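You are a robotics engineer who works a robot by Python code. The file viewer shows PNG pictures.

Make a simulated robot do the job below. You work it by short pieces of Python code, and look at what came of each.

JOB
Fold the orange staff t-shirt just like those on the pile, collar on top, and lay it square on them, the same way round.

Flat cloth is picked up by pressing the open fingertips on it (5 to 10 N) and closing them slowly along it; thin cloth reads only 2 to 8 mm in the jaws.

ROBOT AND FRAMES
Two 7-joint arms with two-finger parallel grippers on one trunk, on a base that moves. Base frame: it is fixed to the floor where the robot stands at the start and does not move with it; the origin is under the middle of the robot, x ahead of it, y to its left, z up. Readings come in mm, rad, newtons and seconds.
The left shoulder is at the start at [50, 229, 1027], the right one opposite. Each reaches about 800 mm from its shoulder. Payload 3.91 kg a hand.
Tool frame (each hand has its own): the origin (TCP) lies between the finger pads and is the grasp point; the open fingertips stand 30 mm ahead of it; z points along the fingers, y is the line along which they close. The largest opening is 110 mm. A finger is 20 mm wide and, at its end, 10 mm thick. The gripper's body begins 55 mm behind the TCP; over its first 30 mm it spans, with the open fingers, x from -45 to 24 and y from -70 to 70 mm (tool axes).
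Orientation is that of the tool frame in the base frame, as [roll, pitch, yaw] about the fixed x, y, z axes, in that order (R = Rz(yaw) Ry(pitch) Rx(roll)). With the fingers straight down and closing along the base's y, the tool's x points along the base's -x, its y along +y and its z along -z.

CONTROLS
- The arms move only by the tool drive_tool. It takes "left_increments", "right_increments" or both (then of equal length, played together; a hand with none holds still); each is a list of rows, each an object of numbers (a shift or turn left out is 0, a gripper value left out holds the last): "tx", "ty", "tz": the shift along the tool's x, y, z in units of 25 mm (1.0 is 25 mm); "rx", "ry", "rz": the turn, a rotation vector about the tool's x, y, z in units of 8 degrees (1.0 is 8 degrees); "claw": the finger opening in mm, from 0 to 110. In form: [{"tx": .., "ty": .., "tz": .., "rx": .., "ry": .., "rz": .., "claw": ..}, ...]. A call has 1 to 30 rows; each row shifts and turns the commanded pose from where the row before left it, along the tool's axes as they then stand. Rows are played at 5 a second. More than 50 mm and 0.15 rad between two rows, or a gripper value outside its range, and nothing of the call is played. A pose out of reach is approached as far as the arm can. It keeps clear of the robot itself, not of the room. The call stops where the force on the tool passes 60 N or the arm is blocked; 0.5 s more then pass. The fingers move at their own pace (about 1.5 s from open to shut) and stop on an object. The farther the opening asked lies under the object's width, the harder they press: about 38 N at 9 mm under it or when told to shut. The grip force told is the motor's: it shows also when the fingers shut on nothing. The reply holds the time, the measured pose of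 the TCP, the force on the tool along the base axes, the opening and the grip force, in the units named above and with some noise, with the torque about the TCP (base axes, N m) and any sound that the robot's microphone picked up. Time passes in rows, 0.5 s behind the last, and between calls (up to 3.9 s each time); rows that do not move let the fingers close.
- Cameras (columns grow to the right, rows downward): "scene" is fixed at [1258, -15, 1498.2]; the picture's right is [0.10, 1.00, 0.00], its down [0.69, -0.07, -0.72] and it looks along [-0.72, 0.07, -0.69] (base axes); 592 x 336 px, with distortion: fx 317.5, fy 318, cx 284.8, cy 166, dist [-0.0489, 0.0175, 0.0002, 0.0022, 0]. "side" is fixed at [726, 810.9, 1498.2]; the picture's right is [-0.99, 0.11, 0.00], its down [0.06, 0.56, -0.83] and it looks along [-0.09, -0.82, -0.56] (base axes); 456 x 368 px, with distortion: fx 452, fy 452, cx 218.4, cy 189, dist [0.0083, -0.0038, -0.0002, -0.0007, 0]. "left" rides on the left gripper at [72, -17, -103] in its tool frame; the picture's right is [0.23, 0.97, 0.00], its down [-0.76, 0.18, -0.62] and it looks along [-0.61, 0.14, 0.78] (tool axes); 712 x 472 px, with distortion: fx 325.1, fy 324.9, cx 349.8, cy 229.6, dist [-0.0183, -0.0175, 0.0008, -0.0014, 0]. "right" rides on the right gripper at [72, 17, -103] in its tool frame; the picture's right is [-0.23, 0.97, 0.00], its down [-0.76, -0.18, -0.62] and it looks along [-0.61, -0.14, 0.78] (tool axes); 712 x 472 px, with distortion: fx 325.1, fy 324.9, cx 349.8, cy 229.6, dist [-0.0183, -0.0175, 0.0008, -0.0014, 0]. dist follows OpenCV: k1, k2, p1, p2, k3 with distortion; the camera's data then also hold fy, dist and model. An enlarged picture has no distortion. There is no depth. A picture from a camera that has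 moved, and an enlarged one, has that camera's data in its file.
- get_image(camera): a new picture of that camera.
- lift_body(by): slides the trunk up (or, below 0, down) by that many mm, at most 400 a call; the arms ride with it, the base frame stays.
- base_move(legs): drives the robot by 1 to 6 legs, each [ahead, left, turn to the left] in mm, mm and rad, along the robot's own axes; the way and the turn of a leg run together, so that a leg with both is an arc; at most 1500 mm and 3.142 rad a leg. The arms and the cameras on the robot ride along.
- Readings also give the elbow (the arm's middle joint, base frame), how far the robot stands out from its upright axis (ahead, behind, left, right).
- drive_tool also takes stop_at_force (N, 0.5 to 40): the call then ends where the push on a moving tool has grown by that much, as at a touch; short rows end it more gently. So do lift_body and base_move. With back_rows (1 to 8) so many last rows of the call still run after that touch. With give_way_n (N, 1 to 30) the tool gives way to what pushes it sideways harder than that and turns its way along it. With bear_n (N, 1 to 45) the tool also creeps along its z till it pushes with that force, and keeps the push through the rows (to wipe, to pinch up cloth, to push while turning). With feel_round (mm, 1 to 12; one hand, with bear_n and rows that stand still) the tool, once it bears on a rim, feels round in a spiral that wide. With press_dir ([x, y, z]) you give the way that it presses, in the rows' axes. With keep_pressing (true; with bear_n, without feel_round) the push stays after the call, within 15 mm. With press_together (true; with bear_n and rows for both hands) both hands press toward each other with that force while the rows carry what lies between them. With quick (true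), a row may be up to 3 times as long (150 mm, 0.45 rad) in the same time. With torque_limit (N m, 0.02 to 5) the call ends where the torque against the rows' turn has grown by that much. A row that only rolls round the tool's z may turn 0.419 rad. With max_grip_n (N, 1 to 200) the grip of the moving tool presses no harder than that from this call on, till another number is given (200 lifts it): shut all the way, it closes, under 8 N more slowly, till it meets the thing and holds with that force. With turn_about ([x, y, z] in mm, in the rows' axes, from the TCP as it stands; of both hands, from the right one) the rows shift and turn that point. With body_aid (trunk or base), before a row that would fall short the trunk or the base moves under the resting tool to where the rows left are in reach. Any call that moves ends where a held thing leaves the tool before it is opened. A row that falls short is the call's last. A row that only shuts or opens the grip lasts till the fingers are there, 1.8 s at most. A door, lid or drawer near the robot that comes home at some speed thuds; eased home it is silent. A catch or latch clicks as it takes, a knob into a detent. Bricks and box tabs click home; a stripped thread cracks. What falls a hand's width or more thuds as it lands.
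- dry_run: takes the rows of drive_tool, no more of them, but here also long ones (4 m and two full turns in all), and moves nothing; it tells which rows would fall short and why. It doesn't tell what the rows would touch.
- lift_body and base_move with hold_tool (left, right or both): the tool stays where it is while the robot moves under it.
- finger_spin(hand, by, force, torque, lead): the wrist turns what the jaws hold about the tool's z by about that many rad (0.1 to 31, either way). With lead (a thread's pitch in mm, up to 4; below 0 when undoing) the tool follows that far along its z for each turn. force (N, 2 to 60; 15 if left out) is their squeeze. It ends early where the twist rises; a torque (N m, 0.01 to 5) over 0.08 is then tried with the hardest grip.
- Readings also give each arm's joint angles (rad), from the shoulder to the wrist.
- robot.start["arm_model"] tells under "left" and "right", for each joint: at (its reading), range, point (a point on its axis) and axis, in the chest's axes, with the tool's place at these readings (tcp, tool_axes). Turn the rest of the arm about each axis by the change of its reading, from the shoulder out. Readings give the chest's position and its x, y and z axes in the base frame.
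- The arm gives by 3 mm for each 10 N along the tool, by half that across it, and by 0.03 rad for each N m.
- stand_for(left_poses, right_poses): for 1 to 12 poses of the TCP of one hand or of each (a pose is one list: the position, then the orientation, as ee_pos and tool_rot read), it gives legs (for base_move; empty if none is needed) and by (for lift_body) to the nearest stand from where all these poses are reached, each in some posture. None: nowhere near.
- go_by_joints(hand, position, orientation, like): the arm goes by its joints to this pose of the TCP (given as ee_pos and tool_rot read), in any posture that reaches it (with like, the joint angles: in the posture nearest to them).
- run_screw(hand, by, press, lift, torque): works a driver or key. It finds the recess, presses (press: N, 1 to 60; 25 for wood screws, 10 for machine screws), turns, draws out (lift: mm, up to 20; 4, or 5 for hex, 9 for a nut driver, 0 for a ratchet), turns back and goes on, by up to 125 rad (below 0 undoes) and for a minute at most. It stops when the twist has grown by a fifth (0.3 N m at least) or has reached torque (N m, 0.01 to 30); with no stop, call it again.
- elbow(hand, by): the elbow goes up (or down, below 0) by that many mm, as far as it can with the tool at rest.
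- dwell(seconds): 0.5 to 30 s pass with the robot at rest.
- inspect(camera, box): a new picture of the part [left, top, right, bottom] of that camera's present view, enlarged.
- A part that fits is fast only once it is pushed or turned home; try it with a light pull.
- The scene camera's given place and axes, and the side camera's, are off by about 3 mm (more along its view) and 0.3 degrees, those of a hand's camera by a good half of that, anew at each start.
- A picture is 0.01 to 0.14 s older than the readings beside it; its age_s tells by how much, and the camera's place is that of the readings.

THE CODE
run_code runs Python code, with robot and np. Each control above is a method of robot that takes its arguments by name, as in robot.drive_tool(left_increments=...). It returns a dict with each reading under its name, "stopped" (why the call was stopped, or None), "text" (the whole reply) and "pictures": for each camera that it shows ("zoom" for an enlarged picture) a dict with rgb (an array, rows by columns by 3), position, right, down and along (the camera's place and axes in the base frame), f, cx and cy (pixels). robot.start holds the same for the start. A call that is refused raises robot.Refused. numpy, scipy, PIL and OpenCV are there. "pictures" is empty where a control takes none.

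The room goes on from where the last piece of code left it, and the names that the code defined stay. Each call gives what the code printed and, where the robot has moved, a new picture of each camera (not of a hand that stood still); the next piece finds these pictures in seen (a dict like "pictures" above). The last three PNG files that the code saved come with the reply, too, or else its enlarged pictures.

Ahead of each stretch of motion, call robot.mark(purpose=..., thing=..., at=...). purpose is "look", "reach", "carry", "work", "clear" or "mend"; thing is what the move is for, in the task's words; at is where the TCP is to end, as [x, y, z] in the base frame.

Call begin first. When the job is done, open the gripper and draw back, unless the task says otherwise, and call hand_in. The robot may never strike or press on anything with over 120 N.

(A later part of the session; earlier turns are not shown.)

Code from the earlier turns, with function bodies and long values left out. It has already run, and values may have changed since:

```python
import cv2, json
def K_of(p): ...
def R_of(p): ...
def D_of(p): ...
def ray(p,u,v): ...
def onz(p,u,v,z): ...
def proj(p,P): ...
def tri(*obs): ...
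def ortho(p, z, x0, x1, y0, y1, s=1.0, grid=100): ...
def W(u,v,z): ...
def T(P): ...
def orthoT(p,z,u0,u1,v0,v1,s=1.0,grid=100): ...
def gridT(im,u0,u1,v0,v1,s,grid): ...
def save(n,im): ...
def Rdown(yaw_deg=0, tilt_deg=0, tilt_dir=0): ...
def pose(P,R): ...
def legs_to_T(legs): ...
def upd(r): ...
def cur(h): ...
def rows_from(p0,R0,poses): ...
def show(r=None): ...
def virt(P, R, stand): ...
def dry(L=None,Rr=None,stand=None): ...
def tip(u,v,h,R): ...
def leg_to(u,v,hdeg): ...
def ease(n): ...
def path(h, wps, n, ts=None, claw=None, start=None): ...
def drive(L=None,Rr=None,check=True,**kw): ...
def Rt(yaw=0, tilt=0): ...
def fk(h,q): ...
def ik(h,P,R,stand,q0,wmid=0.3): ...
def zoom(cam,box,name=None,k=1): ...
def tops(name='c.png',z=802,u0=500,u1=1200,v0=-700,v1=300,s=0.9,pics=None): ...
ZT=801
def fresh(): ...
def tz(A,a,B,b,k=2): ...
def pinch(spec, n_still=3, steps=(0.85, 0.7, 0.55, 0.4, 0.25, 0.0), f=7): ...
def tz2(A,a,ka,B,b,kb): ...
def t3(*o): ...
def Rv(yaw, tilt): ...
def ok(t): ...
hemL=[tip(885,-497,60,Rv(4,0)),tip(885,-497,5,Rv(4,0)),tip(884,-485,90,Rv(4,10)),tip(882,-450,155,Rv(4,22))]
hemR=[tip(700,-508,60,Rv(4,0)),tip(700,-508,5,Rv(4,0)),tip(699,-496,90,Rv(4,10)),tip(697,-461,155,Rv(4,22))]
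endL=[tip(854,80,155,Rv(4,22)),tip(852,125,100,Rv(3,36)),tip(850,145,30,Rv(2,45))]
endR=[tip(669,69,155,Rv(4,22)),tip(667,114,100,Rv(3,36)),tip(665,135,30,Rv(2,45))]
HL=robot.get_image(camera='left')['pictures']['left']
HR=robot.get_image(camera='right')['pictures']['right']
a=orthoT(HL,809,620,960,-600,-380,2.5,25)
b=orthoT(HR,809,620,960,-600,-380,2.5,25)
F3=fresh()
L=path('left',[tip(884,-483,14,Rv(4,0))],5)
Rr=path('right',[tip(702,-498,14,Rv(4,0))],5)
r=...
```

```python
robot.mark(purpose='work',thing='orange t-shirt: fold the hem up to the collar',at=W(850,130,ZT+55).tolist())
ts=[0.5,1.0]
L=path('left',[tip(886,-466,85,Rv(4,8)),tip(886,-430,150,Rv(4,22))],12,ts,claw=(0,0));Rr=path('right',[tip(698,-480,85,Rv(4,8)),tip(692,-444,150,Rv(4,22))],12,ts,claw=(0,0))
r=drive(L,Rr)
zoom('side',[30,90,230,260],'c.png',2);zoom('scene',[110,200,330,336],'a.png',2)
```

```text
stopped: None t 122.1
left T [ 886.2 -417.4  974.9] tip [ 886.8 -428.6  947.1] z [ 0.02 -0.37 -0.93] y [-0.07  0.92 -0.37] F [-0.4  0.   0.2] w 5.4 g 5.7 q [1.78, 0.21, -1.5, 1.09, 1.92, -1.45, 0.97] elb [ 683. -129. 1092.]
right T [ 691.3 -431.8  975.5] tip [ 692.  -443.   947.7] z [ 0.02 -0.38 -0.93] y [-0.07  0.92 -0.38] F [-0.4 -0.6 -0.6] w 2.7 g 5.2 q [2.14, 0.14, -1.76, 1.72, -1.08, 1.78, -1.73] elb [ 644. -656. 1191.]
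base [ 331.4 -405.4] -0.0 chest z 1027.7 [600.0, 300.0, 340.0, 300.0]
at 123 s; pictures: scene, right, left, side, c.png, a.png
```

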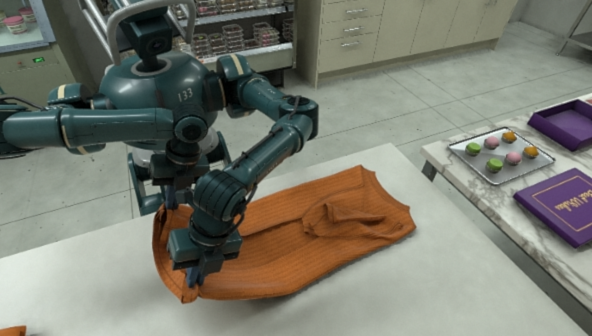

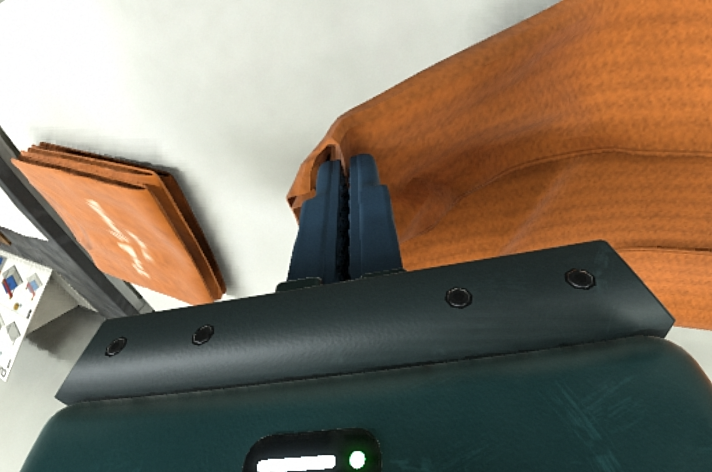

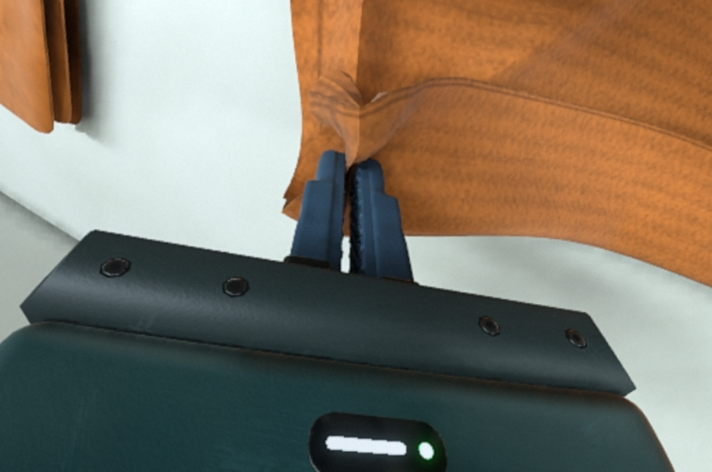

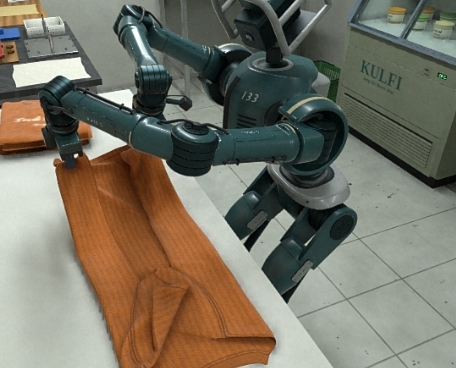

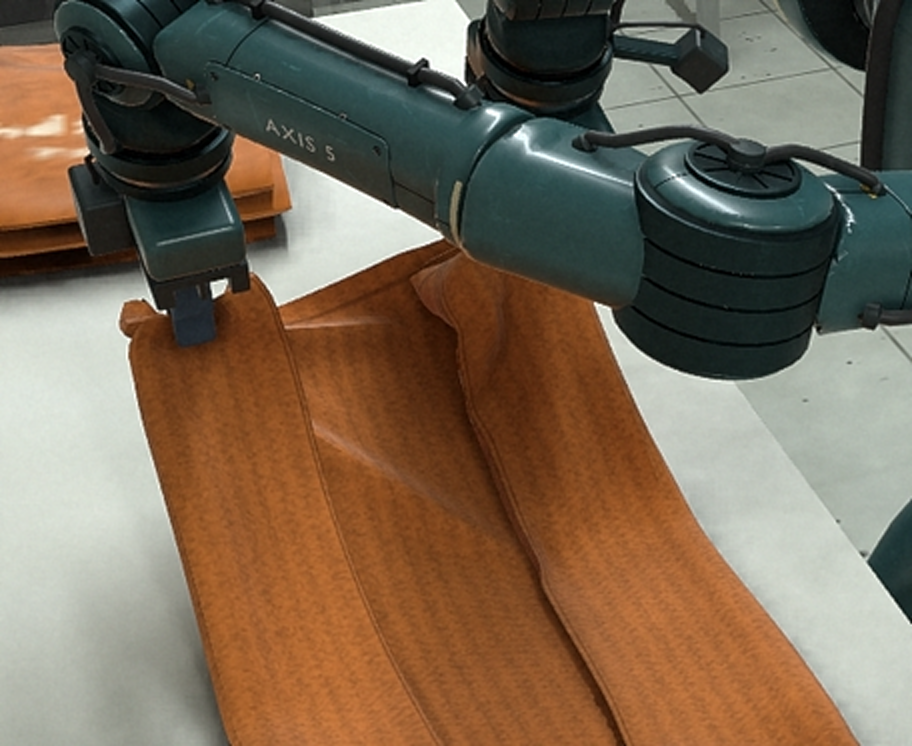

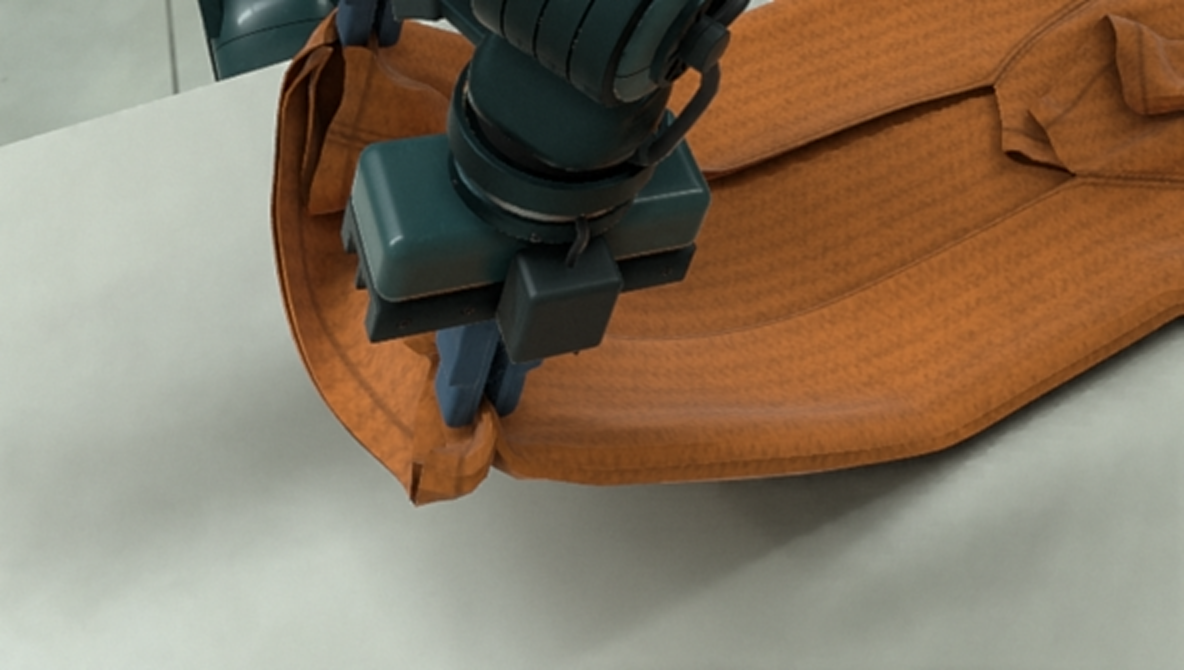

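```python
PILE_R2=zoom('right',[0,120,260,320]);PILE_L2=zoom('left',[0,0,200,160])
L=path('left',[tip(886,-420,182,Rv(4,24))],4,claw=(0,0));Rr=path('right',[tip(691,-434,182,Rv(4,24))],4,claw=(0,0))
r=drive(L,Rr)
if r:
    r=robot.base_move(legs=[leg_to(316,-150,0)]);show(r)
    zoom('side',[30,120,300,368],'c.png',2);zoom('scene',[170,150,440,320],'a.png',2)
save('b.png',cv2.resize(PILE_R2['rgb'],None,fx=1.5,fy=1.5))
```

```text
stopped: None t 124.2
left T [ 885.4 -408.4 1010. ] tip [ 886.3 -420.5  982.6] z [ 0.03 -0.4  -0.91] y [-0.06  0.91 -0.41] F [-0.4 -0.1 -0.2] w 5.1 g 5.8 q [1.82, 0.23, -1.47, 1.08, 1.95, -1.48, 0.96] elb [ 678. -122. 1105.]
right T [ 690.2 -421.9 1010.8] tip [ 691.1 -434.   983.4] z [ 0.03 -0.4  -0.91] y [-0.07  0.91 -0.4 ] F [-0.2 -0.4 -1. ] w 2.7 g 5.4 q [2.3, 0.07, -1.84, 1.64, -0.95, 1.78, -1.82] elb [ 616. -635. 1230.]
base [ 331.3 -405.4] -0.0 chest z 1027.7 [600.0, 300.0, 350.0, 300.0]
stopped: None t 127.2
left T [ 871.  -152.1 1010. ] tip [ 871.9 -164.2  982.6] z [ 0.03 -0.4  -0.91] y [-0.06  0.91 -0.41] F [ 0.2 -0.1  0.2] w 5.1 g 5.8 q [1.82, 0.23, -1.47, 1.08, 1.95, -1.48, 0.96] elb [ 664.  135. 1105.]
right T [ 675.6 -165.6 1010.2] tip [ 676.5 -177.6  982.8] z [ 0.03 -0.4  -0.91] y [-0.07  0.91 -0.4 ] F [-0.2 -0.4 -0.8] w 2.7 g 4.9 q [2.3, 0.07, -1.84, 1.64, -0.95, 1.78, -1.82] elb [ 603. -379. 1230.]
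base [ 318.2 -146.6] -0.0 chest z 1027.7 [600.0, 300.0, 350.0, 300.0]
at 128 s; pictures: scene, right, left, side, c.png, a.png, b.png
```

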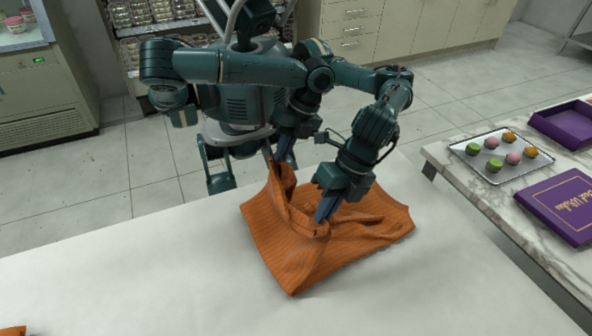

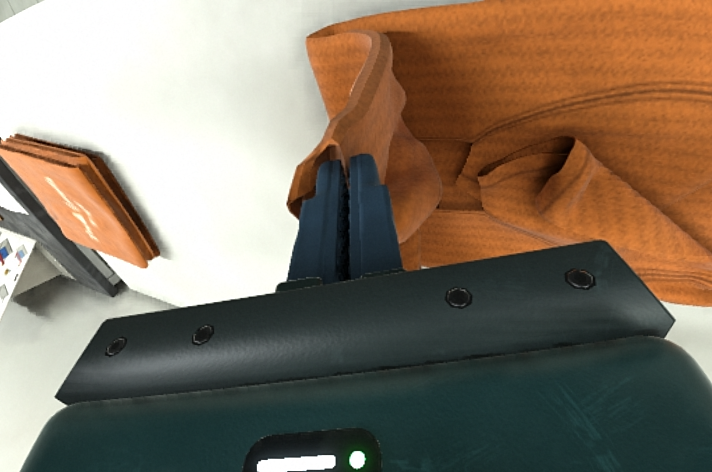

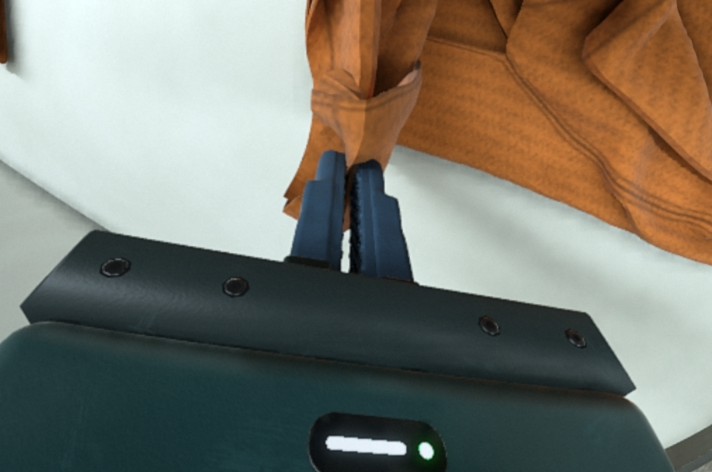

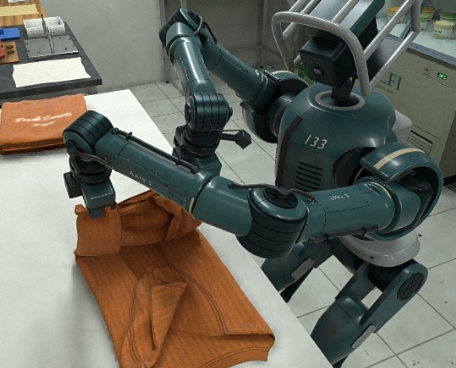

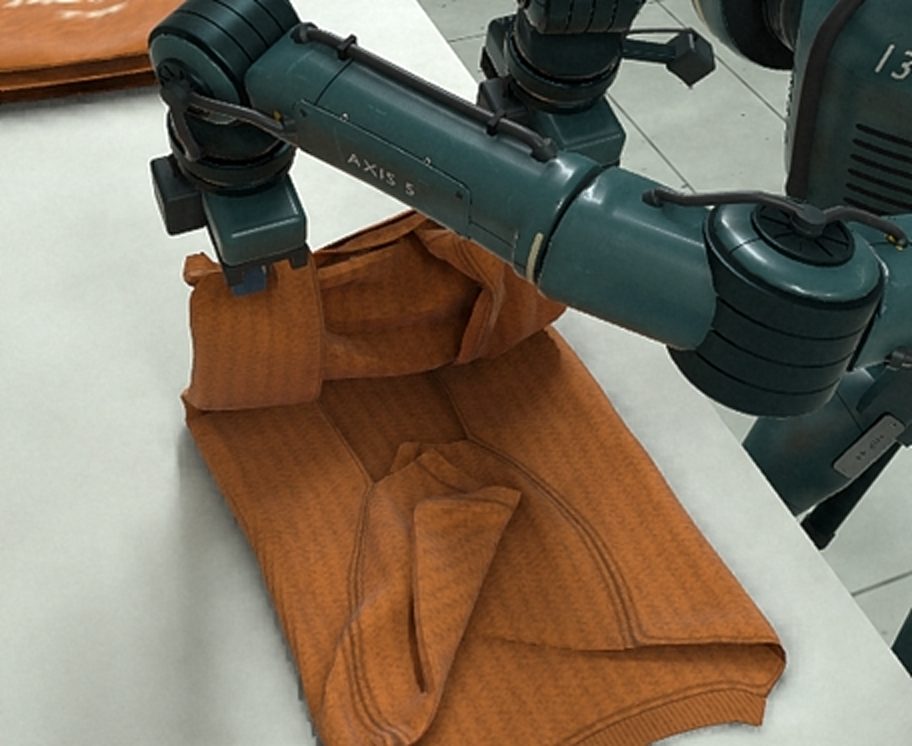

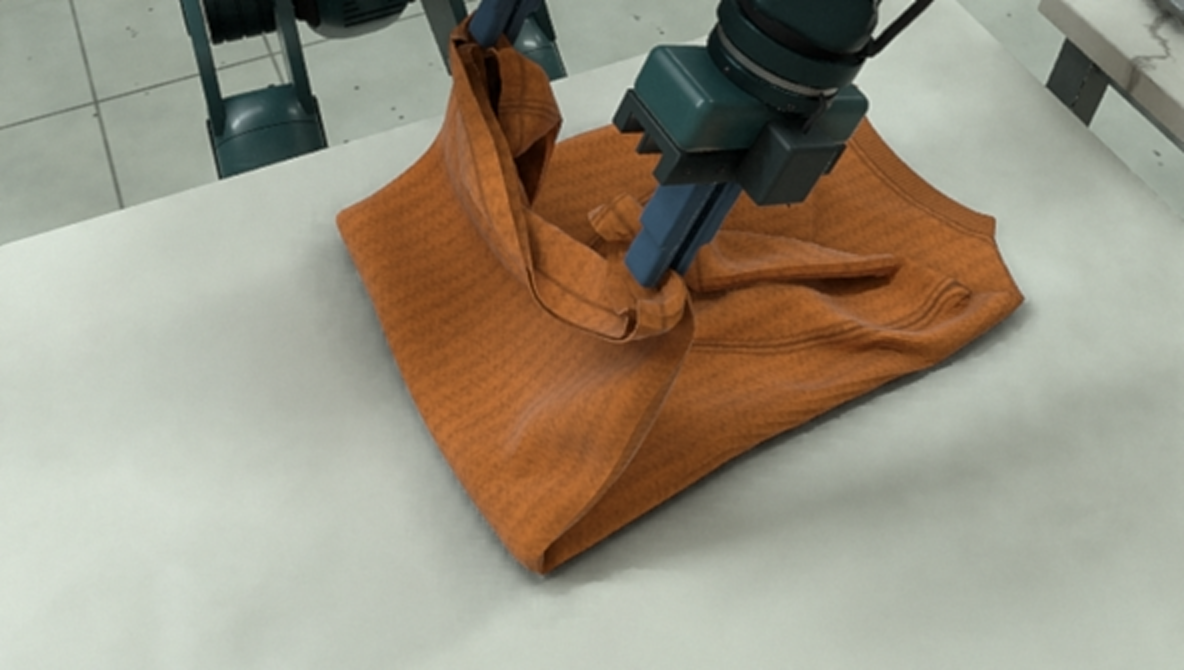

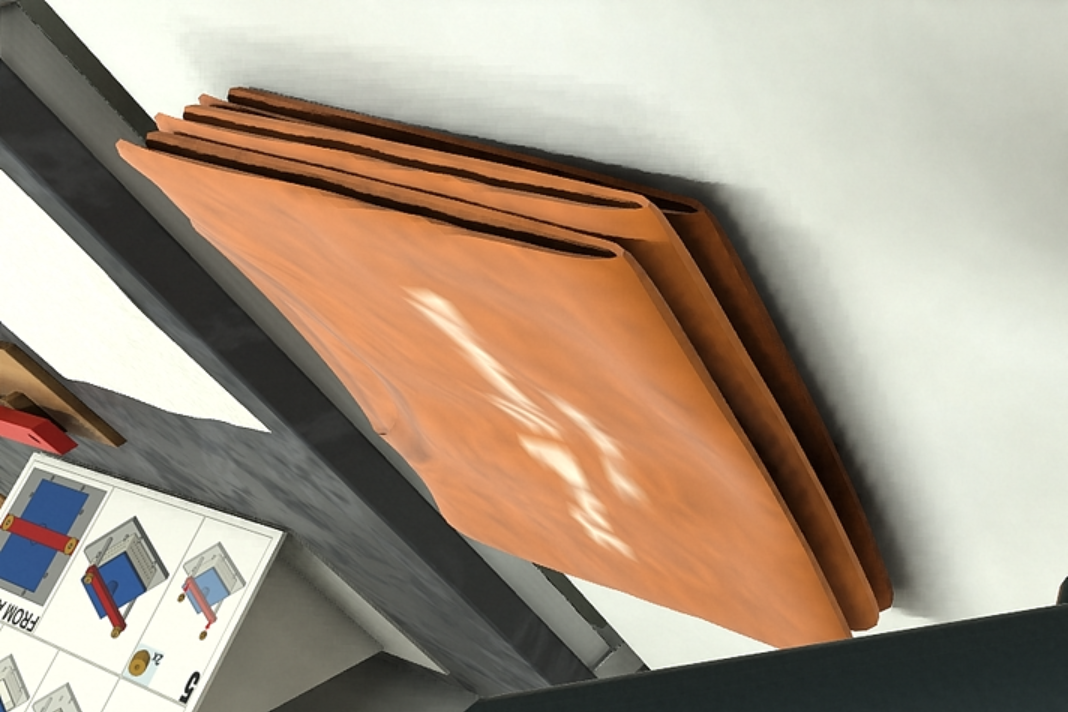

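```python
r=robot.base_move(legs=[leg_to(305,40,0)]);show(r)
zoom('scene',[200,150,470,320],'a.png',2);tops(pics=fresh(),u0=550,u1=1000,z=812,s=1.0)
```

```text
stopped: None t 130.1
left T [ 858.5   33.2 1010. ] tip [859.5  21.1 982.6] z [ 0.03 -0.4  -0.91] y [-0.06  0.91 -0.41] F [ 0.1 -0.1  0.1] w 5.1 g 6.0 q [1.82, 0.23, -1.47, 1.08, 1.95, -1.48, 0.96] elb [ 652.  320. 1105.]
right T [ 663.1   19.5 1010.4] tip [664.    7.4 983. ] z [ 0.03 -0.4  -0.91] y [-0.07  0.91 -0.4 ] F [-0.4 -0.5 -0.2] w 2.7 g 5.3 q [2.3, 0.07, -1.84, 1.64, -0.95, 1.78, -1.82] elb [ 589. -193. 1230.]
base [306.8  39. ] -0.1 chest z 1027.4 [600.0, 300.0, 340.0, 300.0]
at 131 s; pictures: scene, right, left, side, a.png, c.png
```

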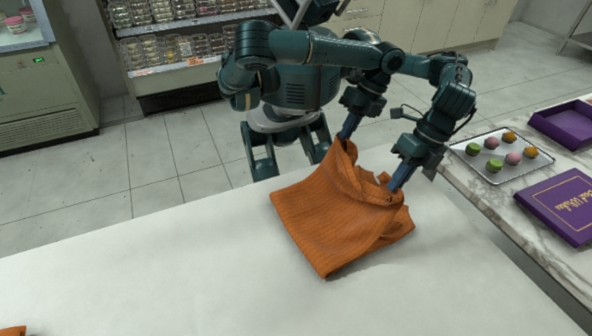

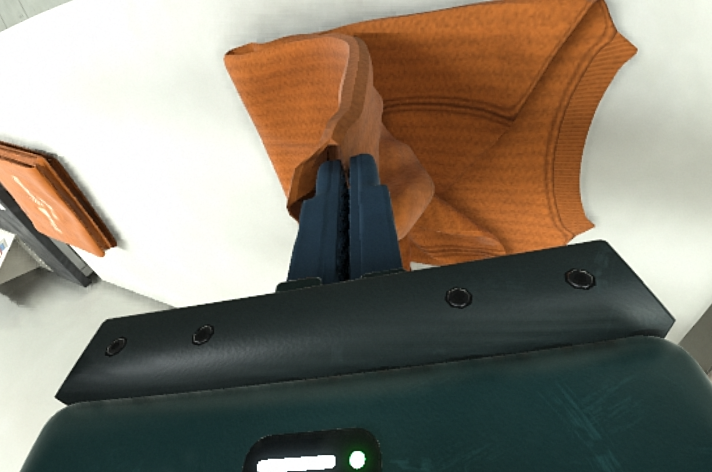

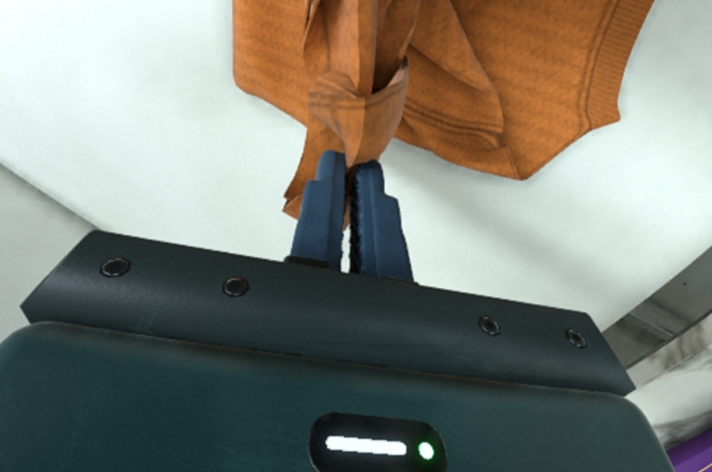

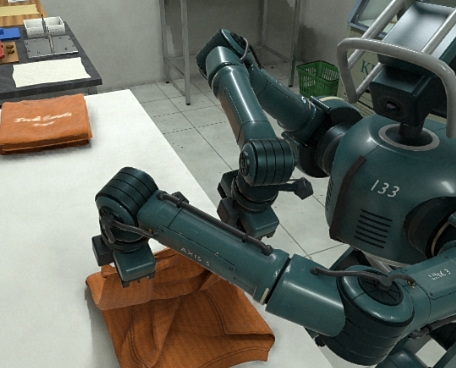

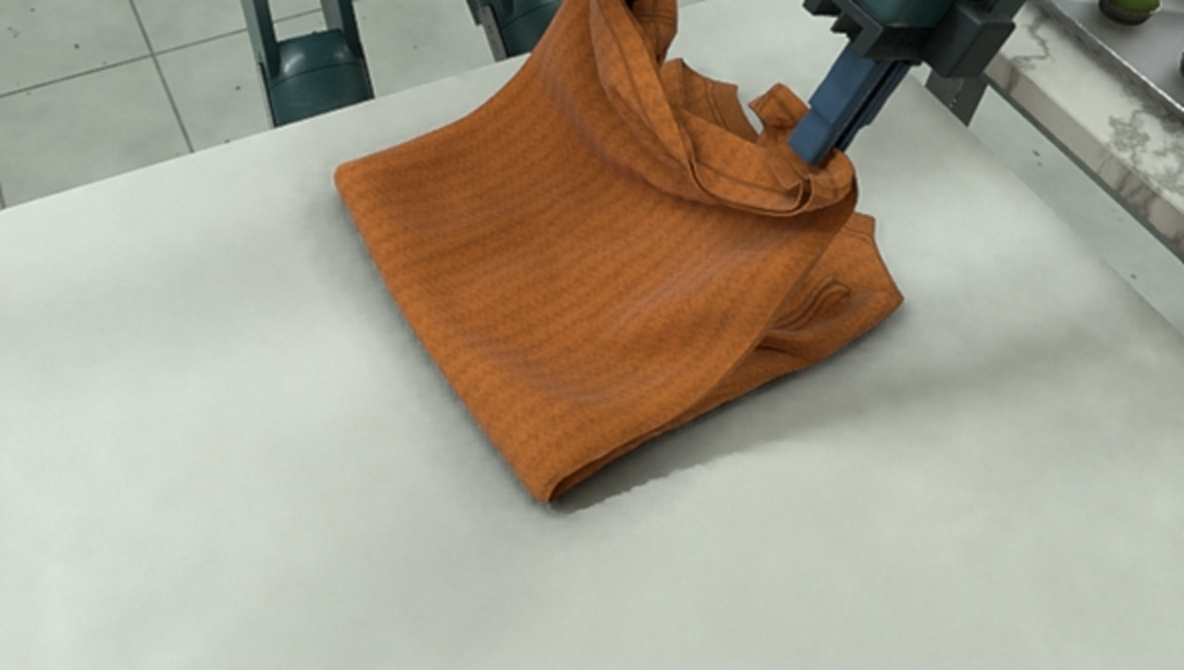

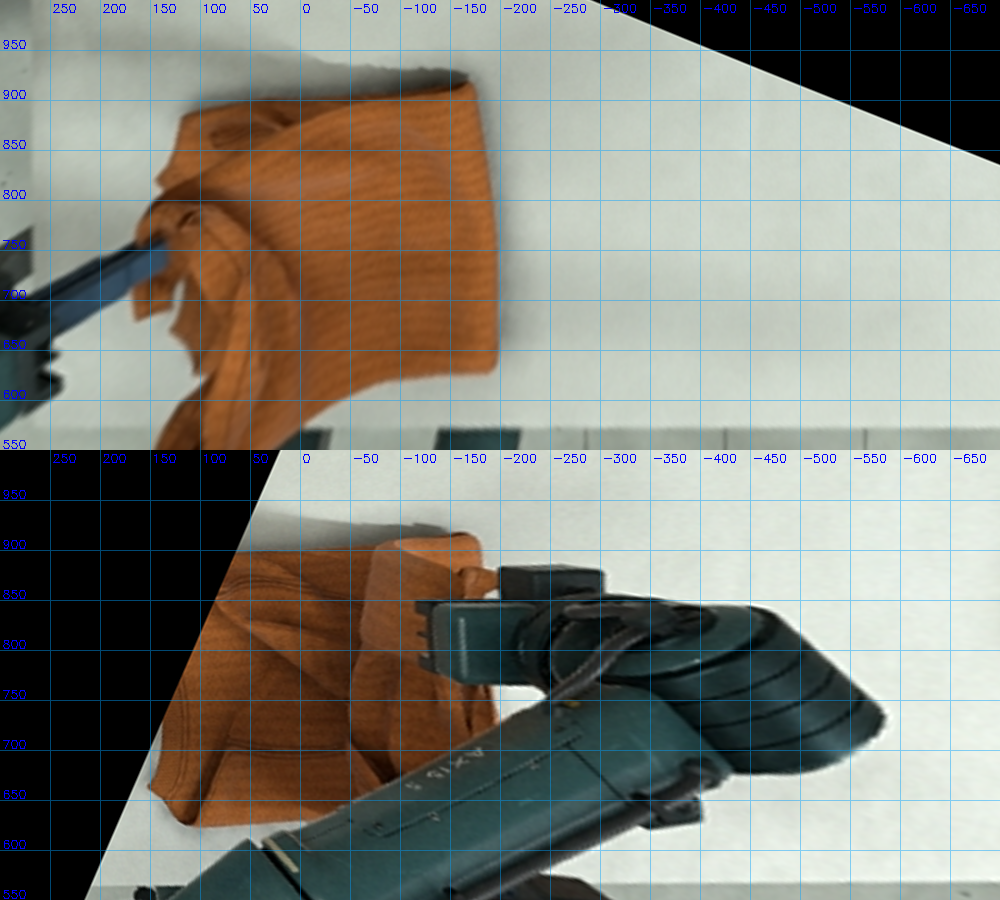

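```python
ts=[0.5,1.0]
L=path('left',[tip(858,68,112,Rv(3,32)),tip(857,92,38,Rv(2,38))],12,ts,claw=(0,0));Rr=path('right',[tip(662,58,112,Rv(3,32)),tip(660,84,38,Rv(2,38))],12,ts,claw=(0,0))
r=drive(L,Rr)
if r:
    zoom('scene',[250,140,450,290],'a.png',2);tops(pics=fresh(),u0=550,u1=1000,v0=-350,v1=300,z=815,s=1.3)
```

```text
stopped: None t 134.0
left T [856.5 111.2 863. ] tip [857.2  92.9 839.3] z [ 0.02 -0.61 -0.79] y [-0.03  0.79 -0.61] F [0.1 0.4 0.1] w 5.1 g 5.5 q [1.45, 0.58, -1.42, 1.36, 1.94, -1.17, 0.72] elb [624. 422. 998.]
right T [659.7 103.2 862.5] tip [660.4  84.8 838.8] z [ 0.02 -0.61 -0.79] y [-0.02  0.79 -0.61] F [ 0.2 -0.7 -0.4] w 2.7 g 5.0 q [1.98, -0.4, -2.02, 1.31, -1.08, 1.79, -1.68] elb [ 614.  -54. 1130.]
base [306.8  39.3] -0.1 chest z 1027.9 [600.0, 300.0, 450.0, 300.0]
at 134 s; pictures: scene, right, left, side, a.png, c.png
```

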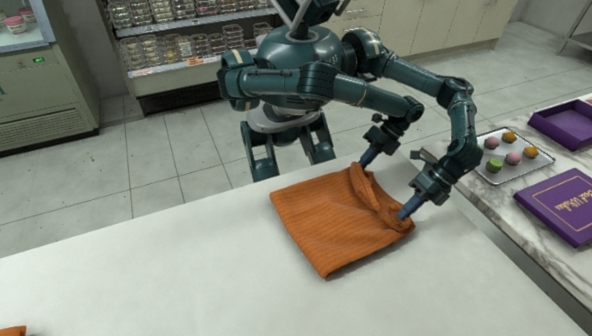

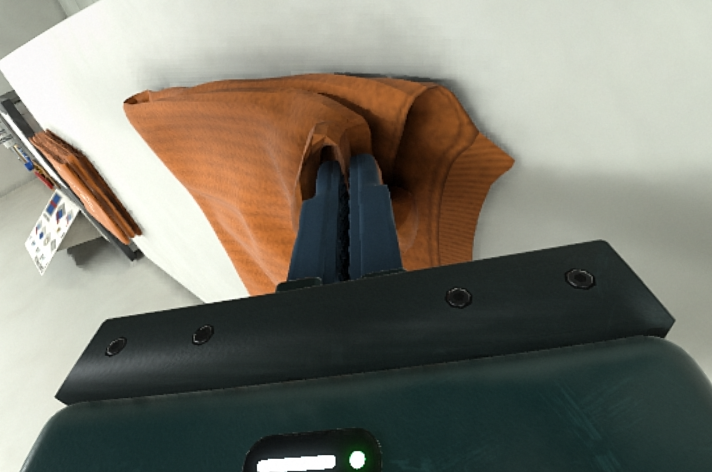

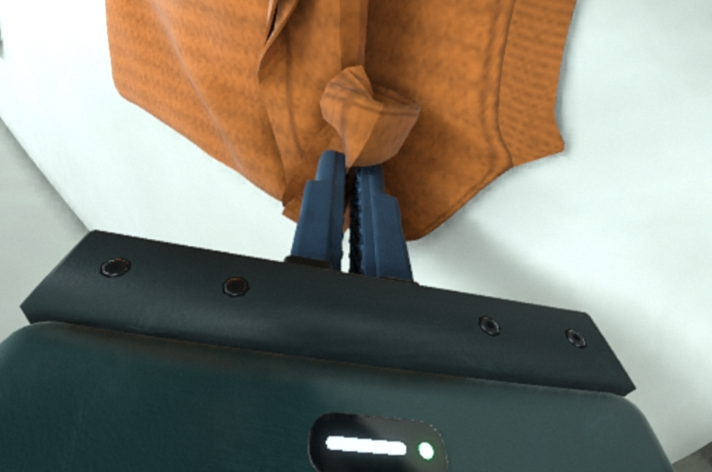

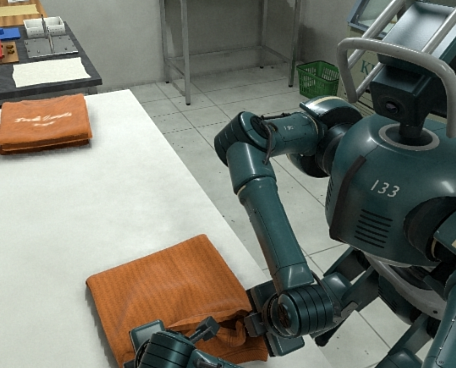

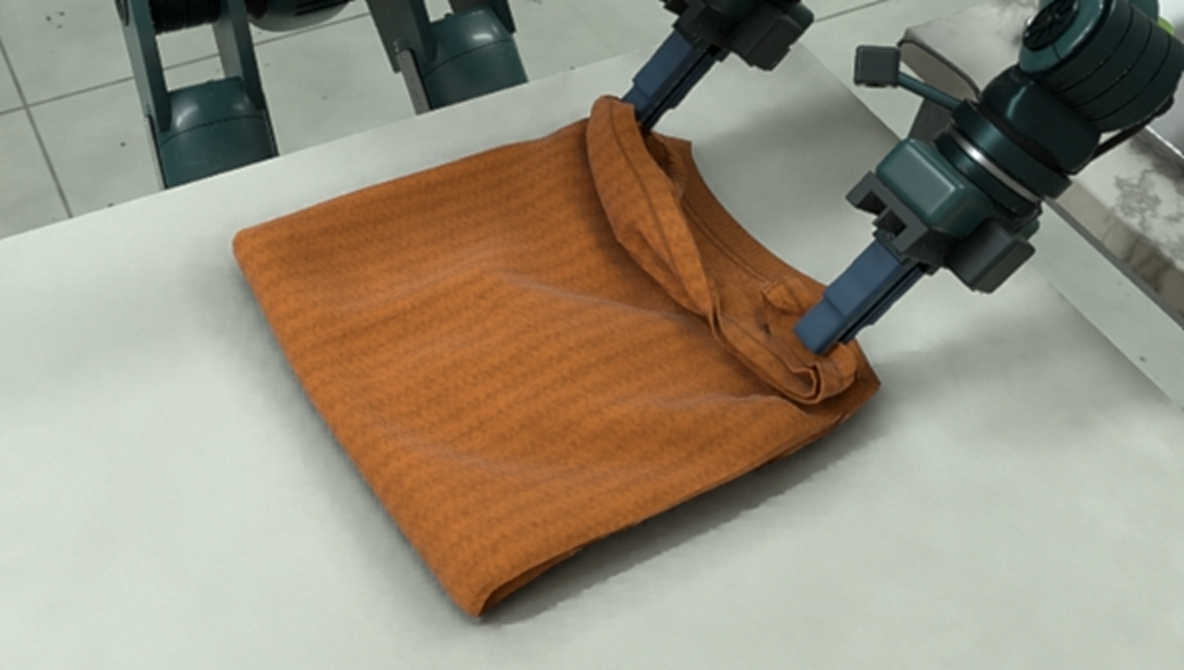

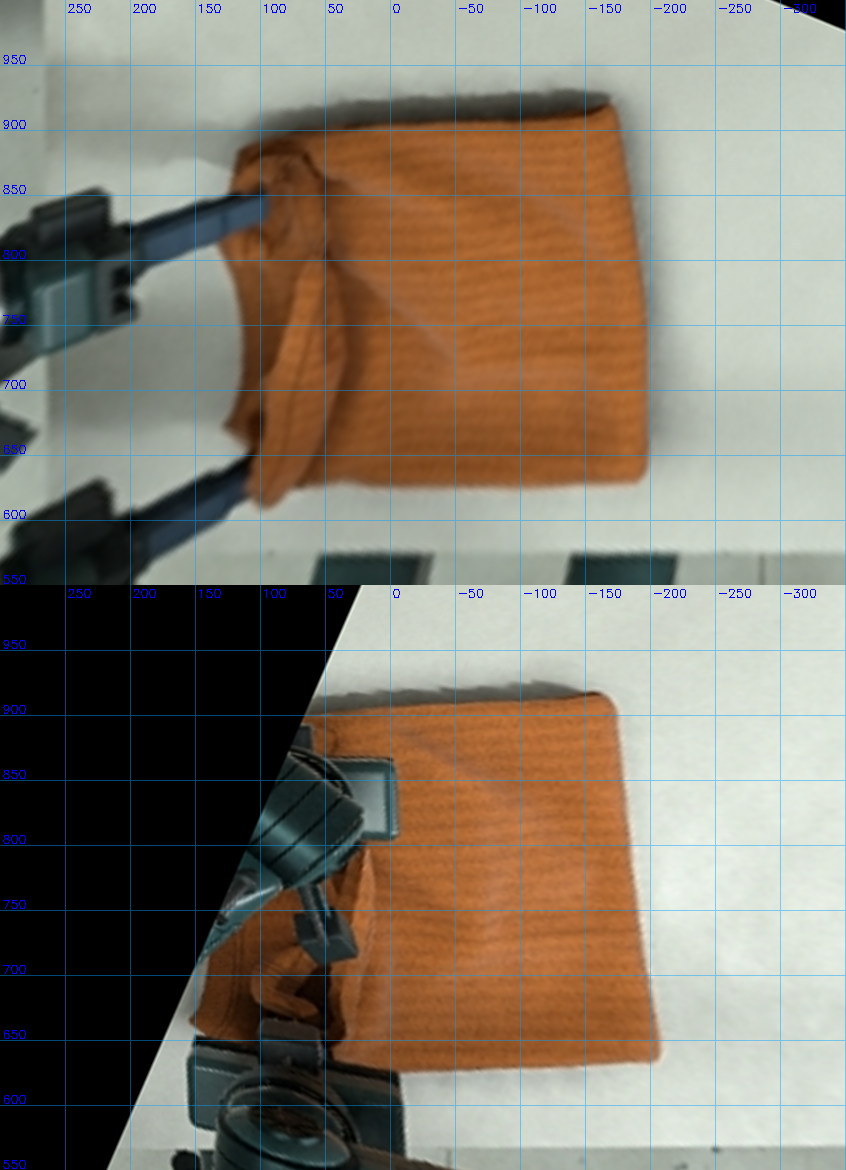

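```python
L=path('left',[tip(857,96,35,Rv(2,34))],3,claw=(0,0));Rr=path('right',[tip(660,102,35,Rv(2,30))],3,claw=(0,0))
r=drive(L,Rr)
robot.mark(purpose='clear',thing='hem of the orange t-shirt',at=W(855,10,ZT+105).tolist())
r=robot.drive_tool(left_increments=[dict(claw=26.)],right_increments=[dict(claw=26.)]);show(r)
ts=[0.45,1.0]
L=path('left',[tip(857,112,92,Rv(2,20)),tip(857,15,80,Rv(2,8))],11,ts,claw=(26,26));Rr=path('right',[tip(662,116,92,Rv(2,18)),tip(668,10,80,Rv(2,8))],11,ts,claw=(26,26))
r=drive(L,Rr)
HL=robot.get_image(camera='left')['pictures']['left'];HR=robot.get_image(camera='right')['pictures']['right']
za=zoom('scene',[300,140,450,260],'a.png',2);zb=zoom('side',[100,270,290,368],'b.png',2)
```

```text
stopped: None t 135.1
left T [856.6 112.7 860.4] tip [857.2  95.7 835.7] z [ 0.02 -0.56 -0.82] y [-0.02  0.82 -0.57] F [0.2 0.  0.7] w 5.1 g 5.4 q [1.47, 0.56, -1.44, 1.36, 1.9, -1.19, 0.74] elb [ 627.  418. 1003.]
right T [659.4 117.2 862.1] tip [659.9 102.1 836.2] z [ 0.02 -0.51 -0.86] y [-0.03  0.86 -0.51] F [-0.3 -0.4 -0.2] w 2.7 g 5.2 q [1.97, -0.35, -1.97, 1.34, -1.09, 1.7, -1.67] elb [ 619.  -66. 1133.]
base [306.8  39.3] -0.1 chest z 1027.8 [600.0, 300.0, 440.0, 300.0]
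stopped: None t 136.0
left T [856.6 112.6 860.6] tip [857.3  95.6 835.9] z [ 0.02 -0.56 -0.82] y [-0.02  0.82 -0.57] F [0.2 0.  0.6] w 26.2 g 0.2 q [1.47, 0.56, -1.44, 1.36, 1.9, -1.19, 0.74] elb [ 627.  418. 1003.]
right T [659.3 117.3 862. ] tip [659.8 102.1 836.1] z [ 0.02 -0.51 -0.86] y [-0.03  0.86 -0.51] F [-0.2 -0.4 -0.3] w 25.7 g 0.0 q [1.97, -0.35, -1.97, 1.34, -1.09, 1.7, -1.67] elb [ 619.  -66. 1133.]
base [306.8  39.3] -0.1 chest z 1027.8 [600.0, 300.0, 440.0, 300.0]
stopped: None t 138.8
left T [856.2  18.8 910.5] tip [856.3  14.8 880.8] z [ 0.   -0.13 -0.99] y [-0.03  0.99 -0.13] F [-0.2  0.2  0.1] w 26.2 g 0.0 q [1.72, 0.08, -1.59, 1.01, 1.78, -1.53, 0.97] elb [ 662.  273. 1075.]
right T [668.2  13.8 910.6] tip [668.3   9.7 880.9] z [ 0.   -0.14 -0.99] y [-0.04  0.99 -0.14] F [-0.5  0.1 -0.5] w 25.7 g 0.1 q [2.06, 0.26, -1.84, 1.87, -1.16, 1.45, -1.69] elb [ 626. -251. 1166.]
base [306.8  39.3] -0.1 chest z 1028.0 [600.0, 300.0, 300.0, 340.0]
at 139 s; pictures: scene, right, left, side, a.png, b.png
```

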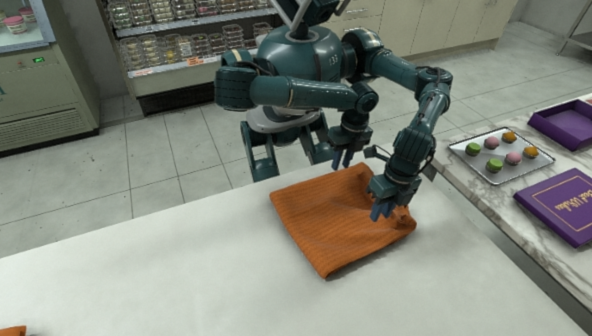

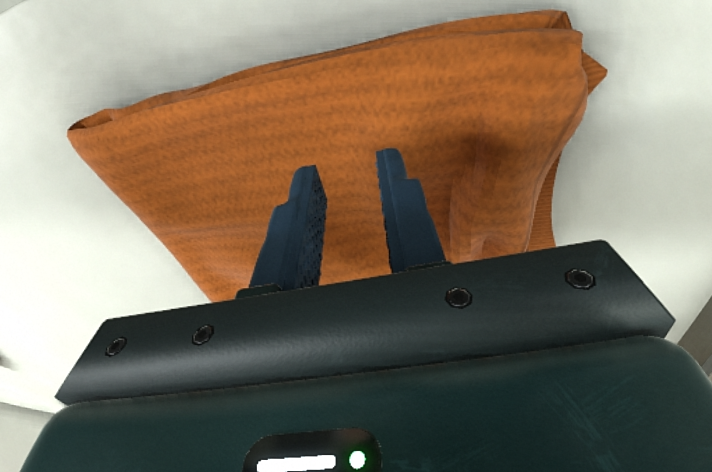

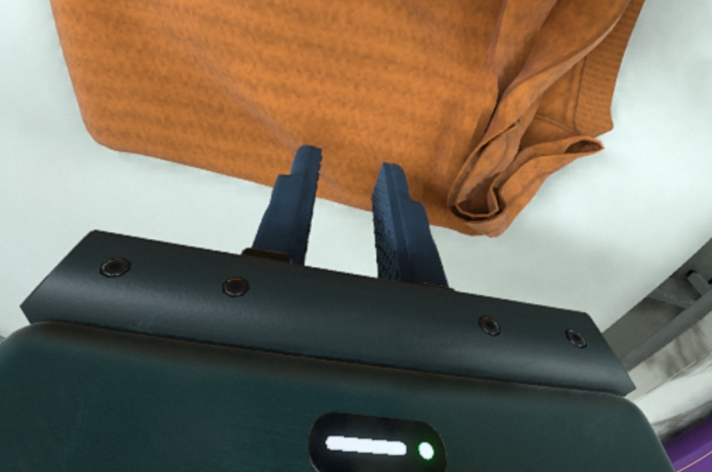

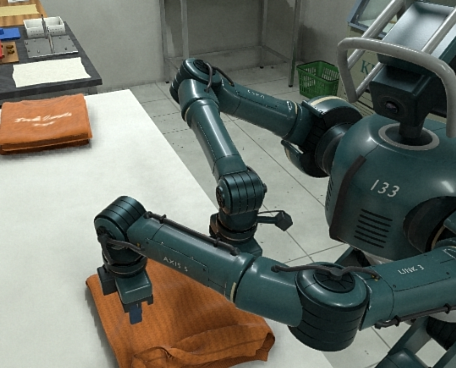

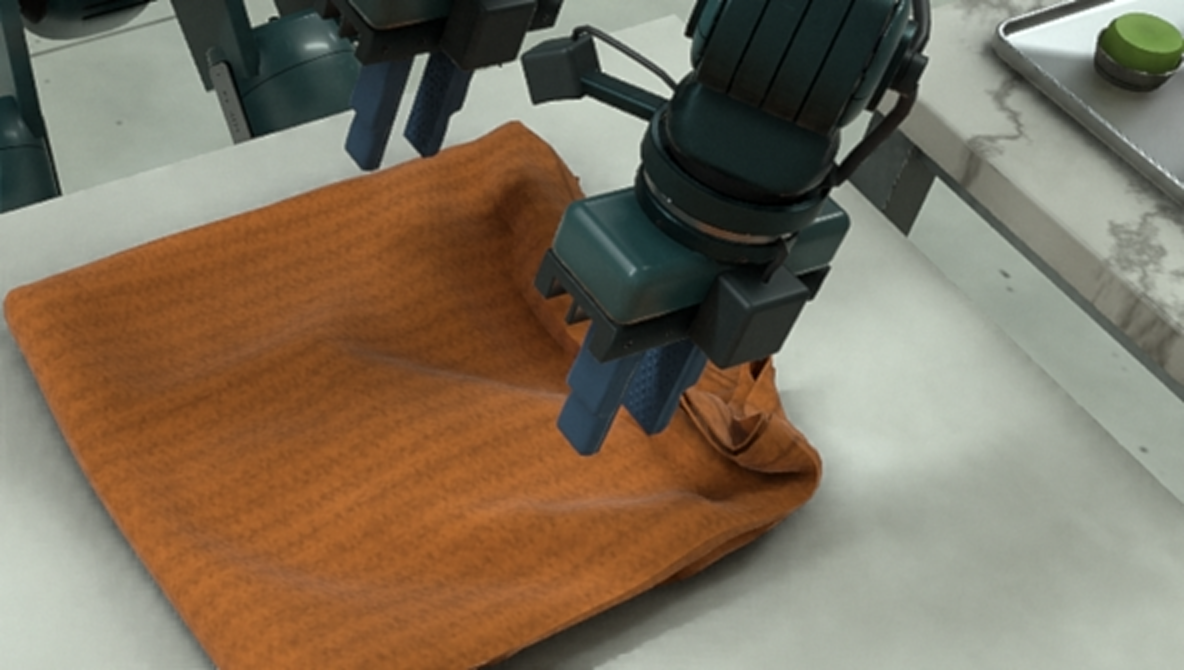

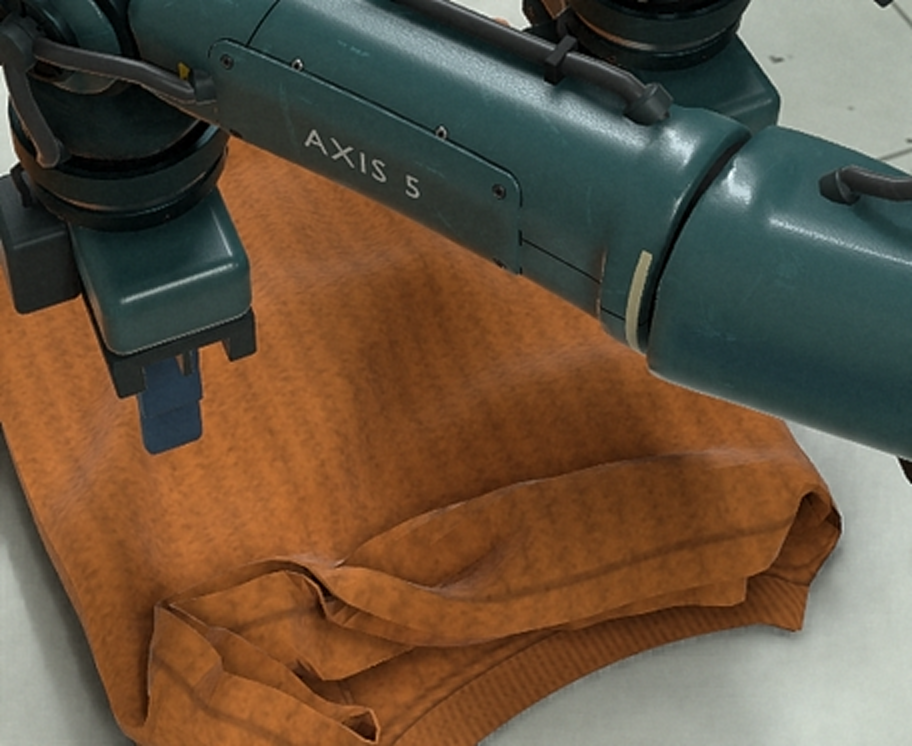

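```python
def t3(*o):
    X,e=tri(*[(p,u/k,v/k) for p,u,v,k in o]);t=T(X);t[2]-=ZT;return t.round(1),e
print('far corner',t3((HL,452,208,1),(zb,156,606,2)),t3((HL,452,208,1),(za,735,455,2)))
print('cross',t3((HL,497,100,1),(zb,322,568,2)))
print('flap corner',t3((HL,603,145,1),(zb,376,712,2)))
print('near corner',t3((HR,581,33,1),(zb,812,485,2)),t3((HR,581,33,1),(za,516,122,2)))
print('near collar tip',t3((HR,606,70,1),(zb,803,631,2)))
print('near fold corner',t3((HR,68,132,1),(za,6,297,2)))
save('a.png',np.vstack([orthoT(HL,825,740,960,-250,200,2,25),orthoT(HR,825,600,820,-250,200,2,25)]))
zoom('left',[420,0,660,260],'b.png',1.3)
```

```text
far corner (array([875.5,  78.1,  45.4]), [0.6, 0.6]) (array([874.4,  75.6,  43.1]), [3.5, 3.5])
cross (array([815.2,  76. ,  31.5]), [0.9, 0.9])
flap corner (array([817.4, 139.3,  34.3]), [0.3, 0.3])
near corner (array([635.5, 115.9,  33. ]), [2.3, 2.3]) (array([633.6, 116.1,  27.3]), [3.3, 3.3])
near collar tip (array([659.7, 148.6,   1.6]), [1.9, 1.9])
near fold corner (array([ 642.1, -195.4,   24.4]), [0.3, 0.3])
at 139 s; pictures: a.png, b.png
```

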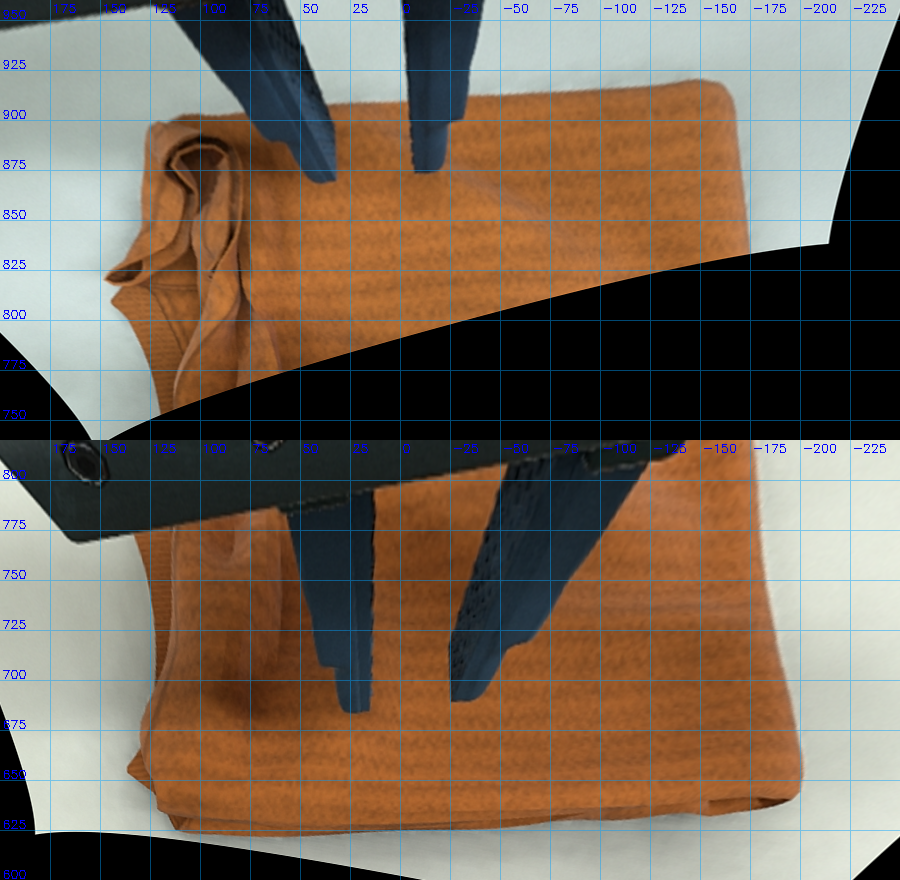

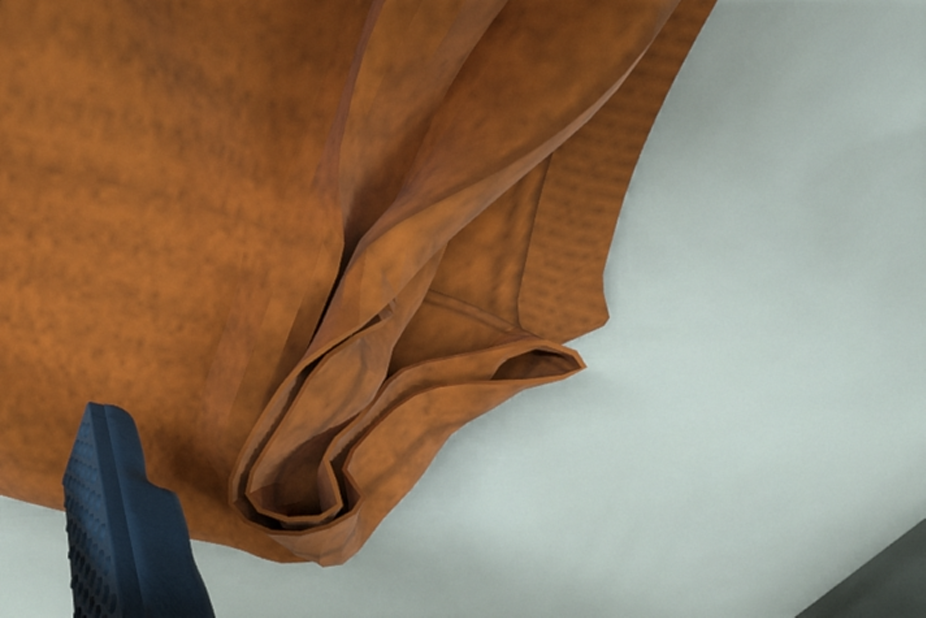

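```python
robot.mark(purpose='work',thing='orange t-shirt: lay the far hem corner flat',at=W(858,150,ZT+60).tolist())
L=path('left',[tip(860,35,35,Rv(2,8)),tip(860,95,31,Rv(2,8)),tip(858,152,26,Rv(2,8)),tip(858,160,75,Rv(2,4))],20,[0.2,0.52,0.82,1.0],claw=(26,26))
r=drive(L,None)
za=zoom('scene',[255,140,455,290],'a.png',2);zb=zoom('side',[70,220,300,368],'b.png',2)
tops(pics=fresh(),u0=550,u1=1000,v0=-350,v1=300,z=820,s=1.3)
```

```text
stopped: None t 143.2
left T [858.6 162.6 905.9] tip [858.7 160.5 876. ] z [ 0.   -0.07 -1.  ] y [-0.03  1.   -0.07] F [ 0.1 -0.2  0.2] w 26.2 g 0.1 q [1.74, 0.44, -1.63, 1.26, 1.76, -1.58, 0.86] elb [ 641.  382. 1075.]
right T [668.2  13.8 910.5] tip [668.3   9.7 880.8] z [ 0.   -0.14 -0.99] y [-0.04  0.99 -0.14] F [-0.1 -0.3 -0.4] w 25.7 g 0.1 q [2.06, 0.26, -1.84, 1.87, -1.16, 1.46, -1.69] elb [ 626. -250. 1166.]
base [306.8  39.3] -0.1 chest z 1027.9 [600.0, 300.0, 410.0, 340.0]
at 143 s; pictures: scene, left, side, a.png, b.png, c.png
```

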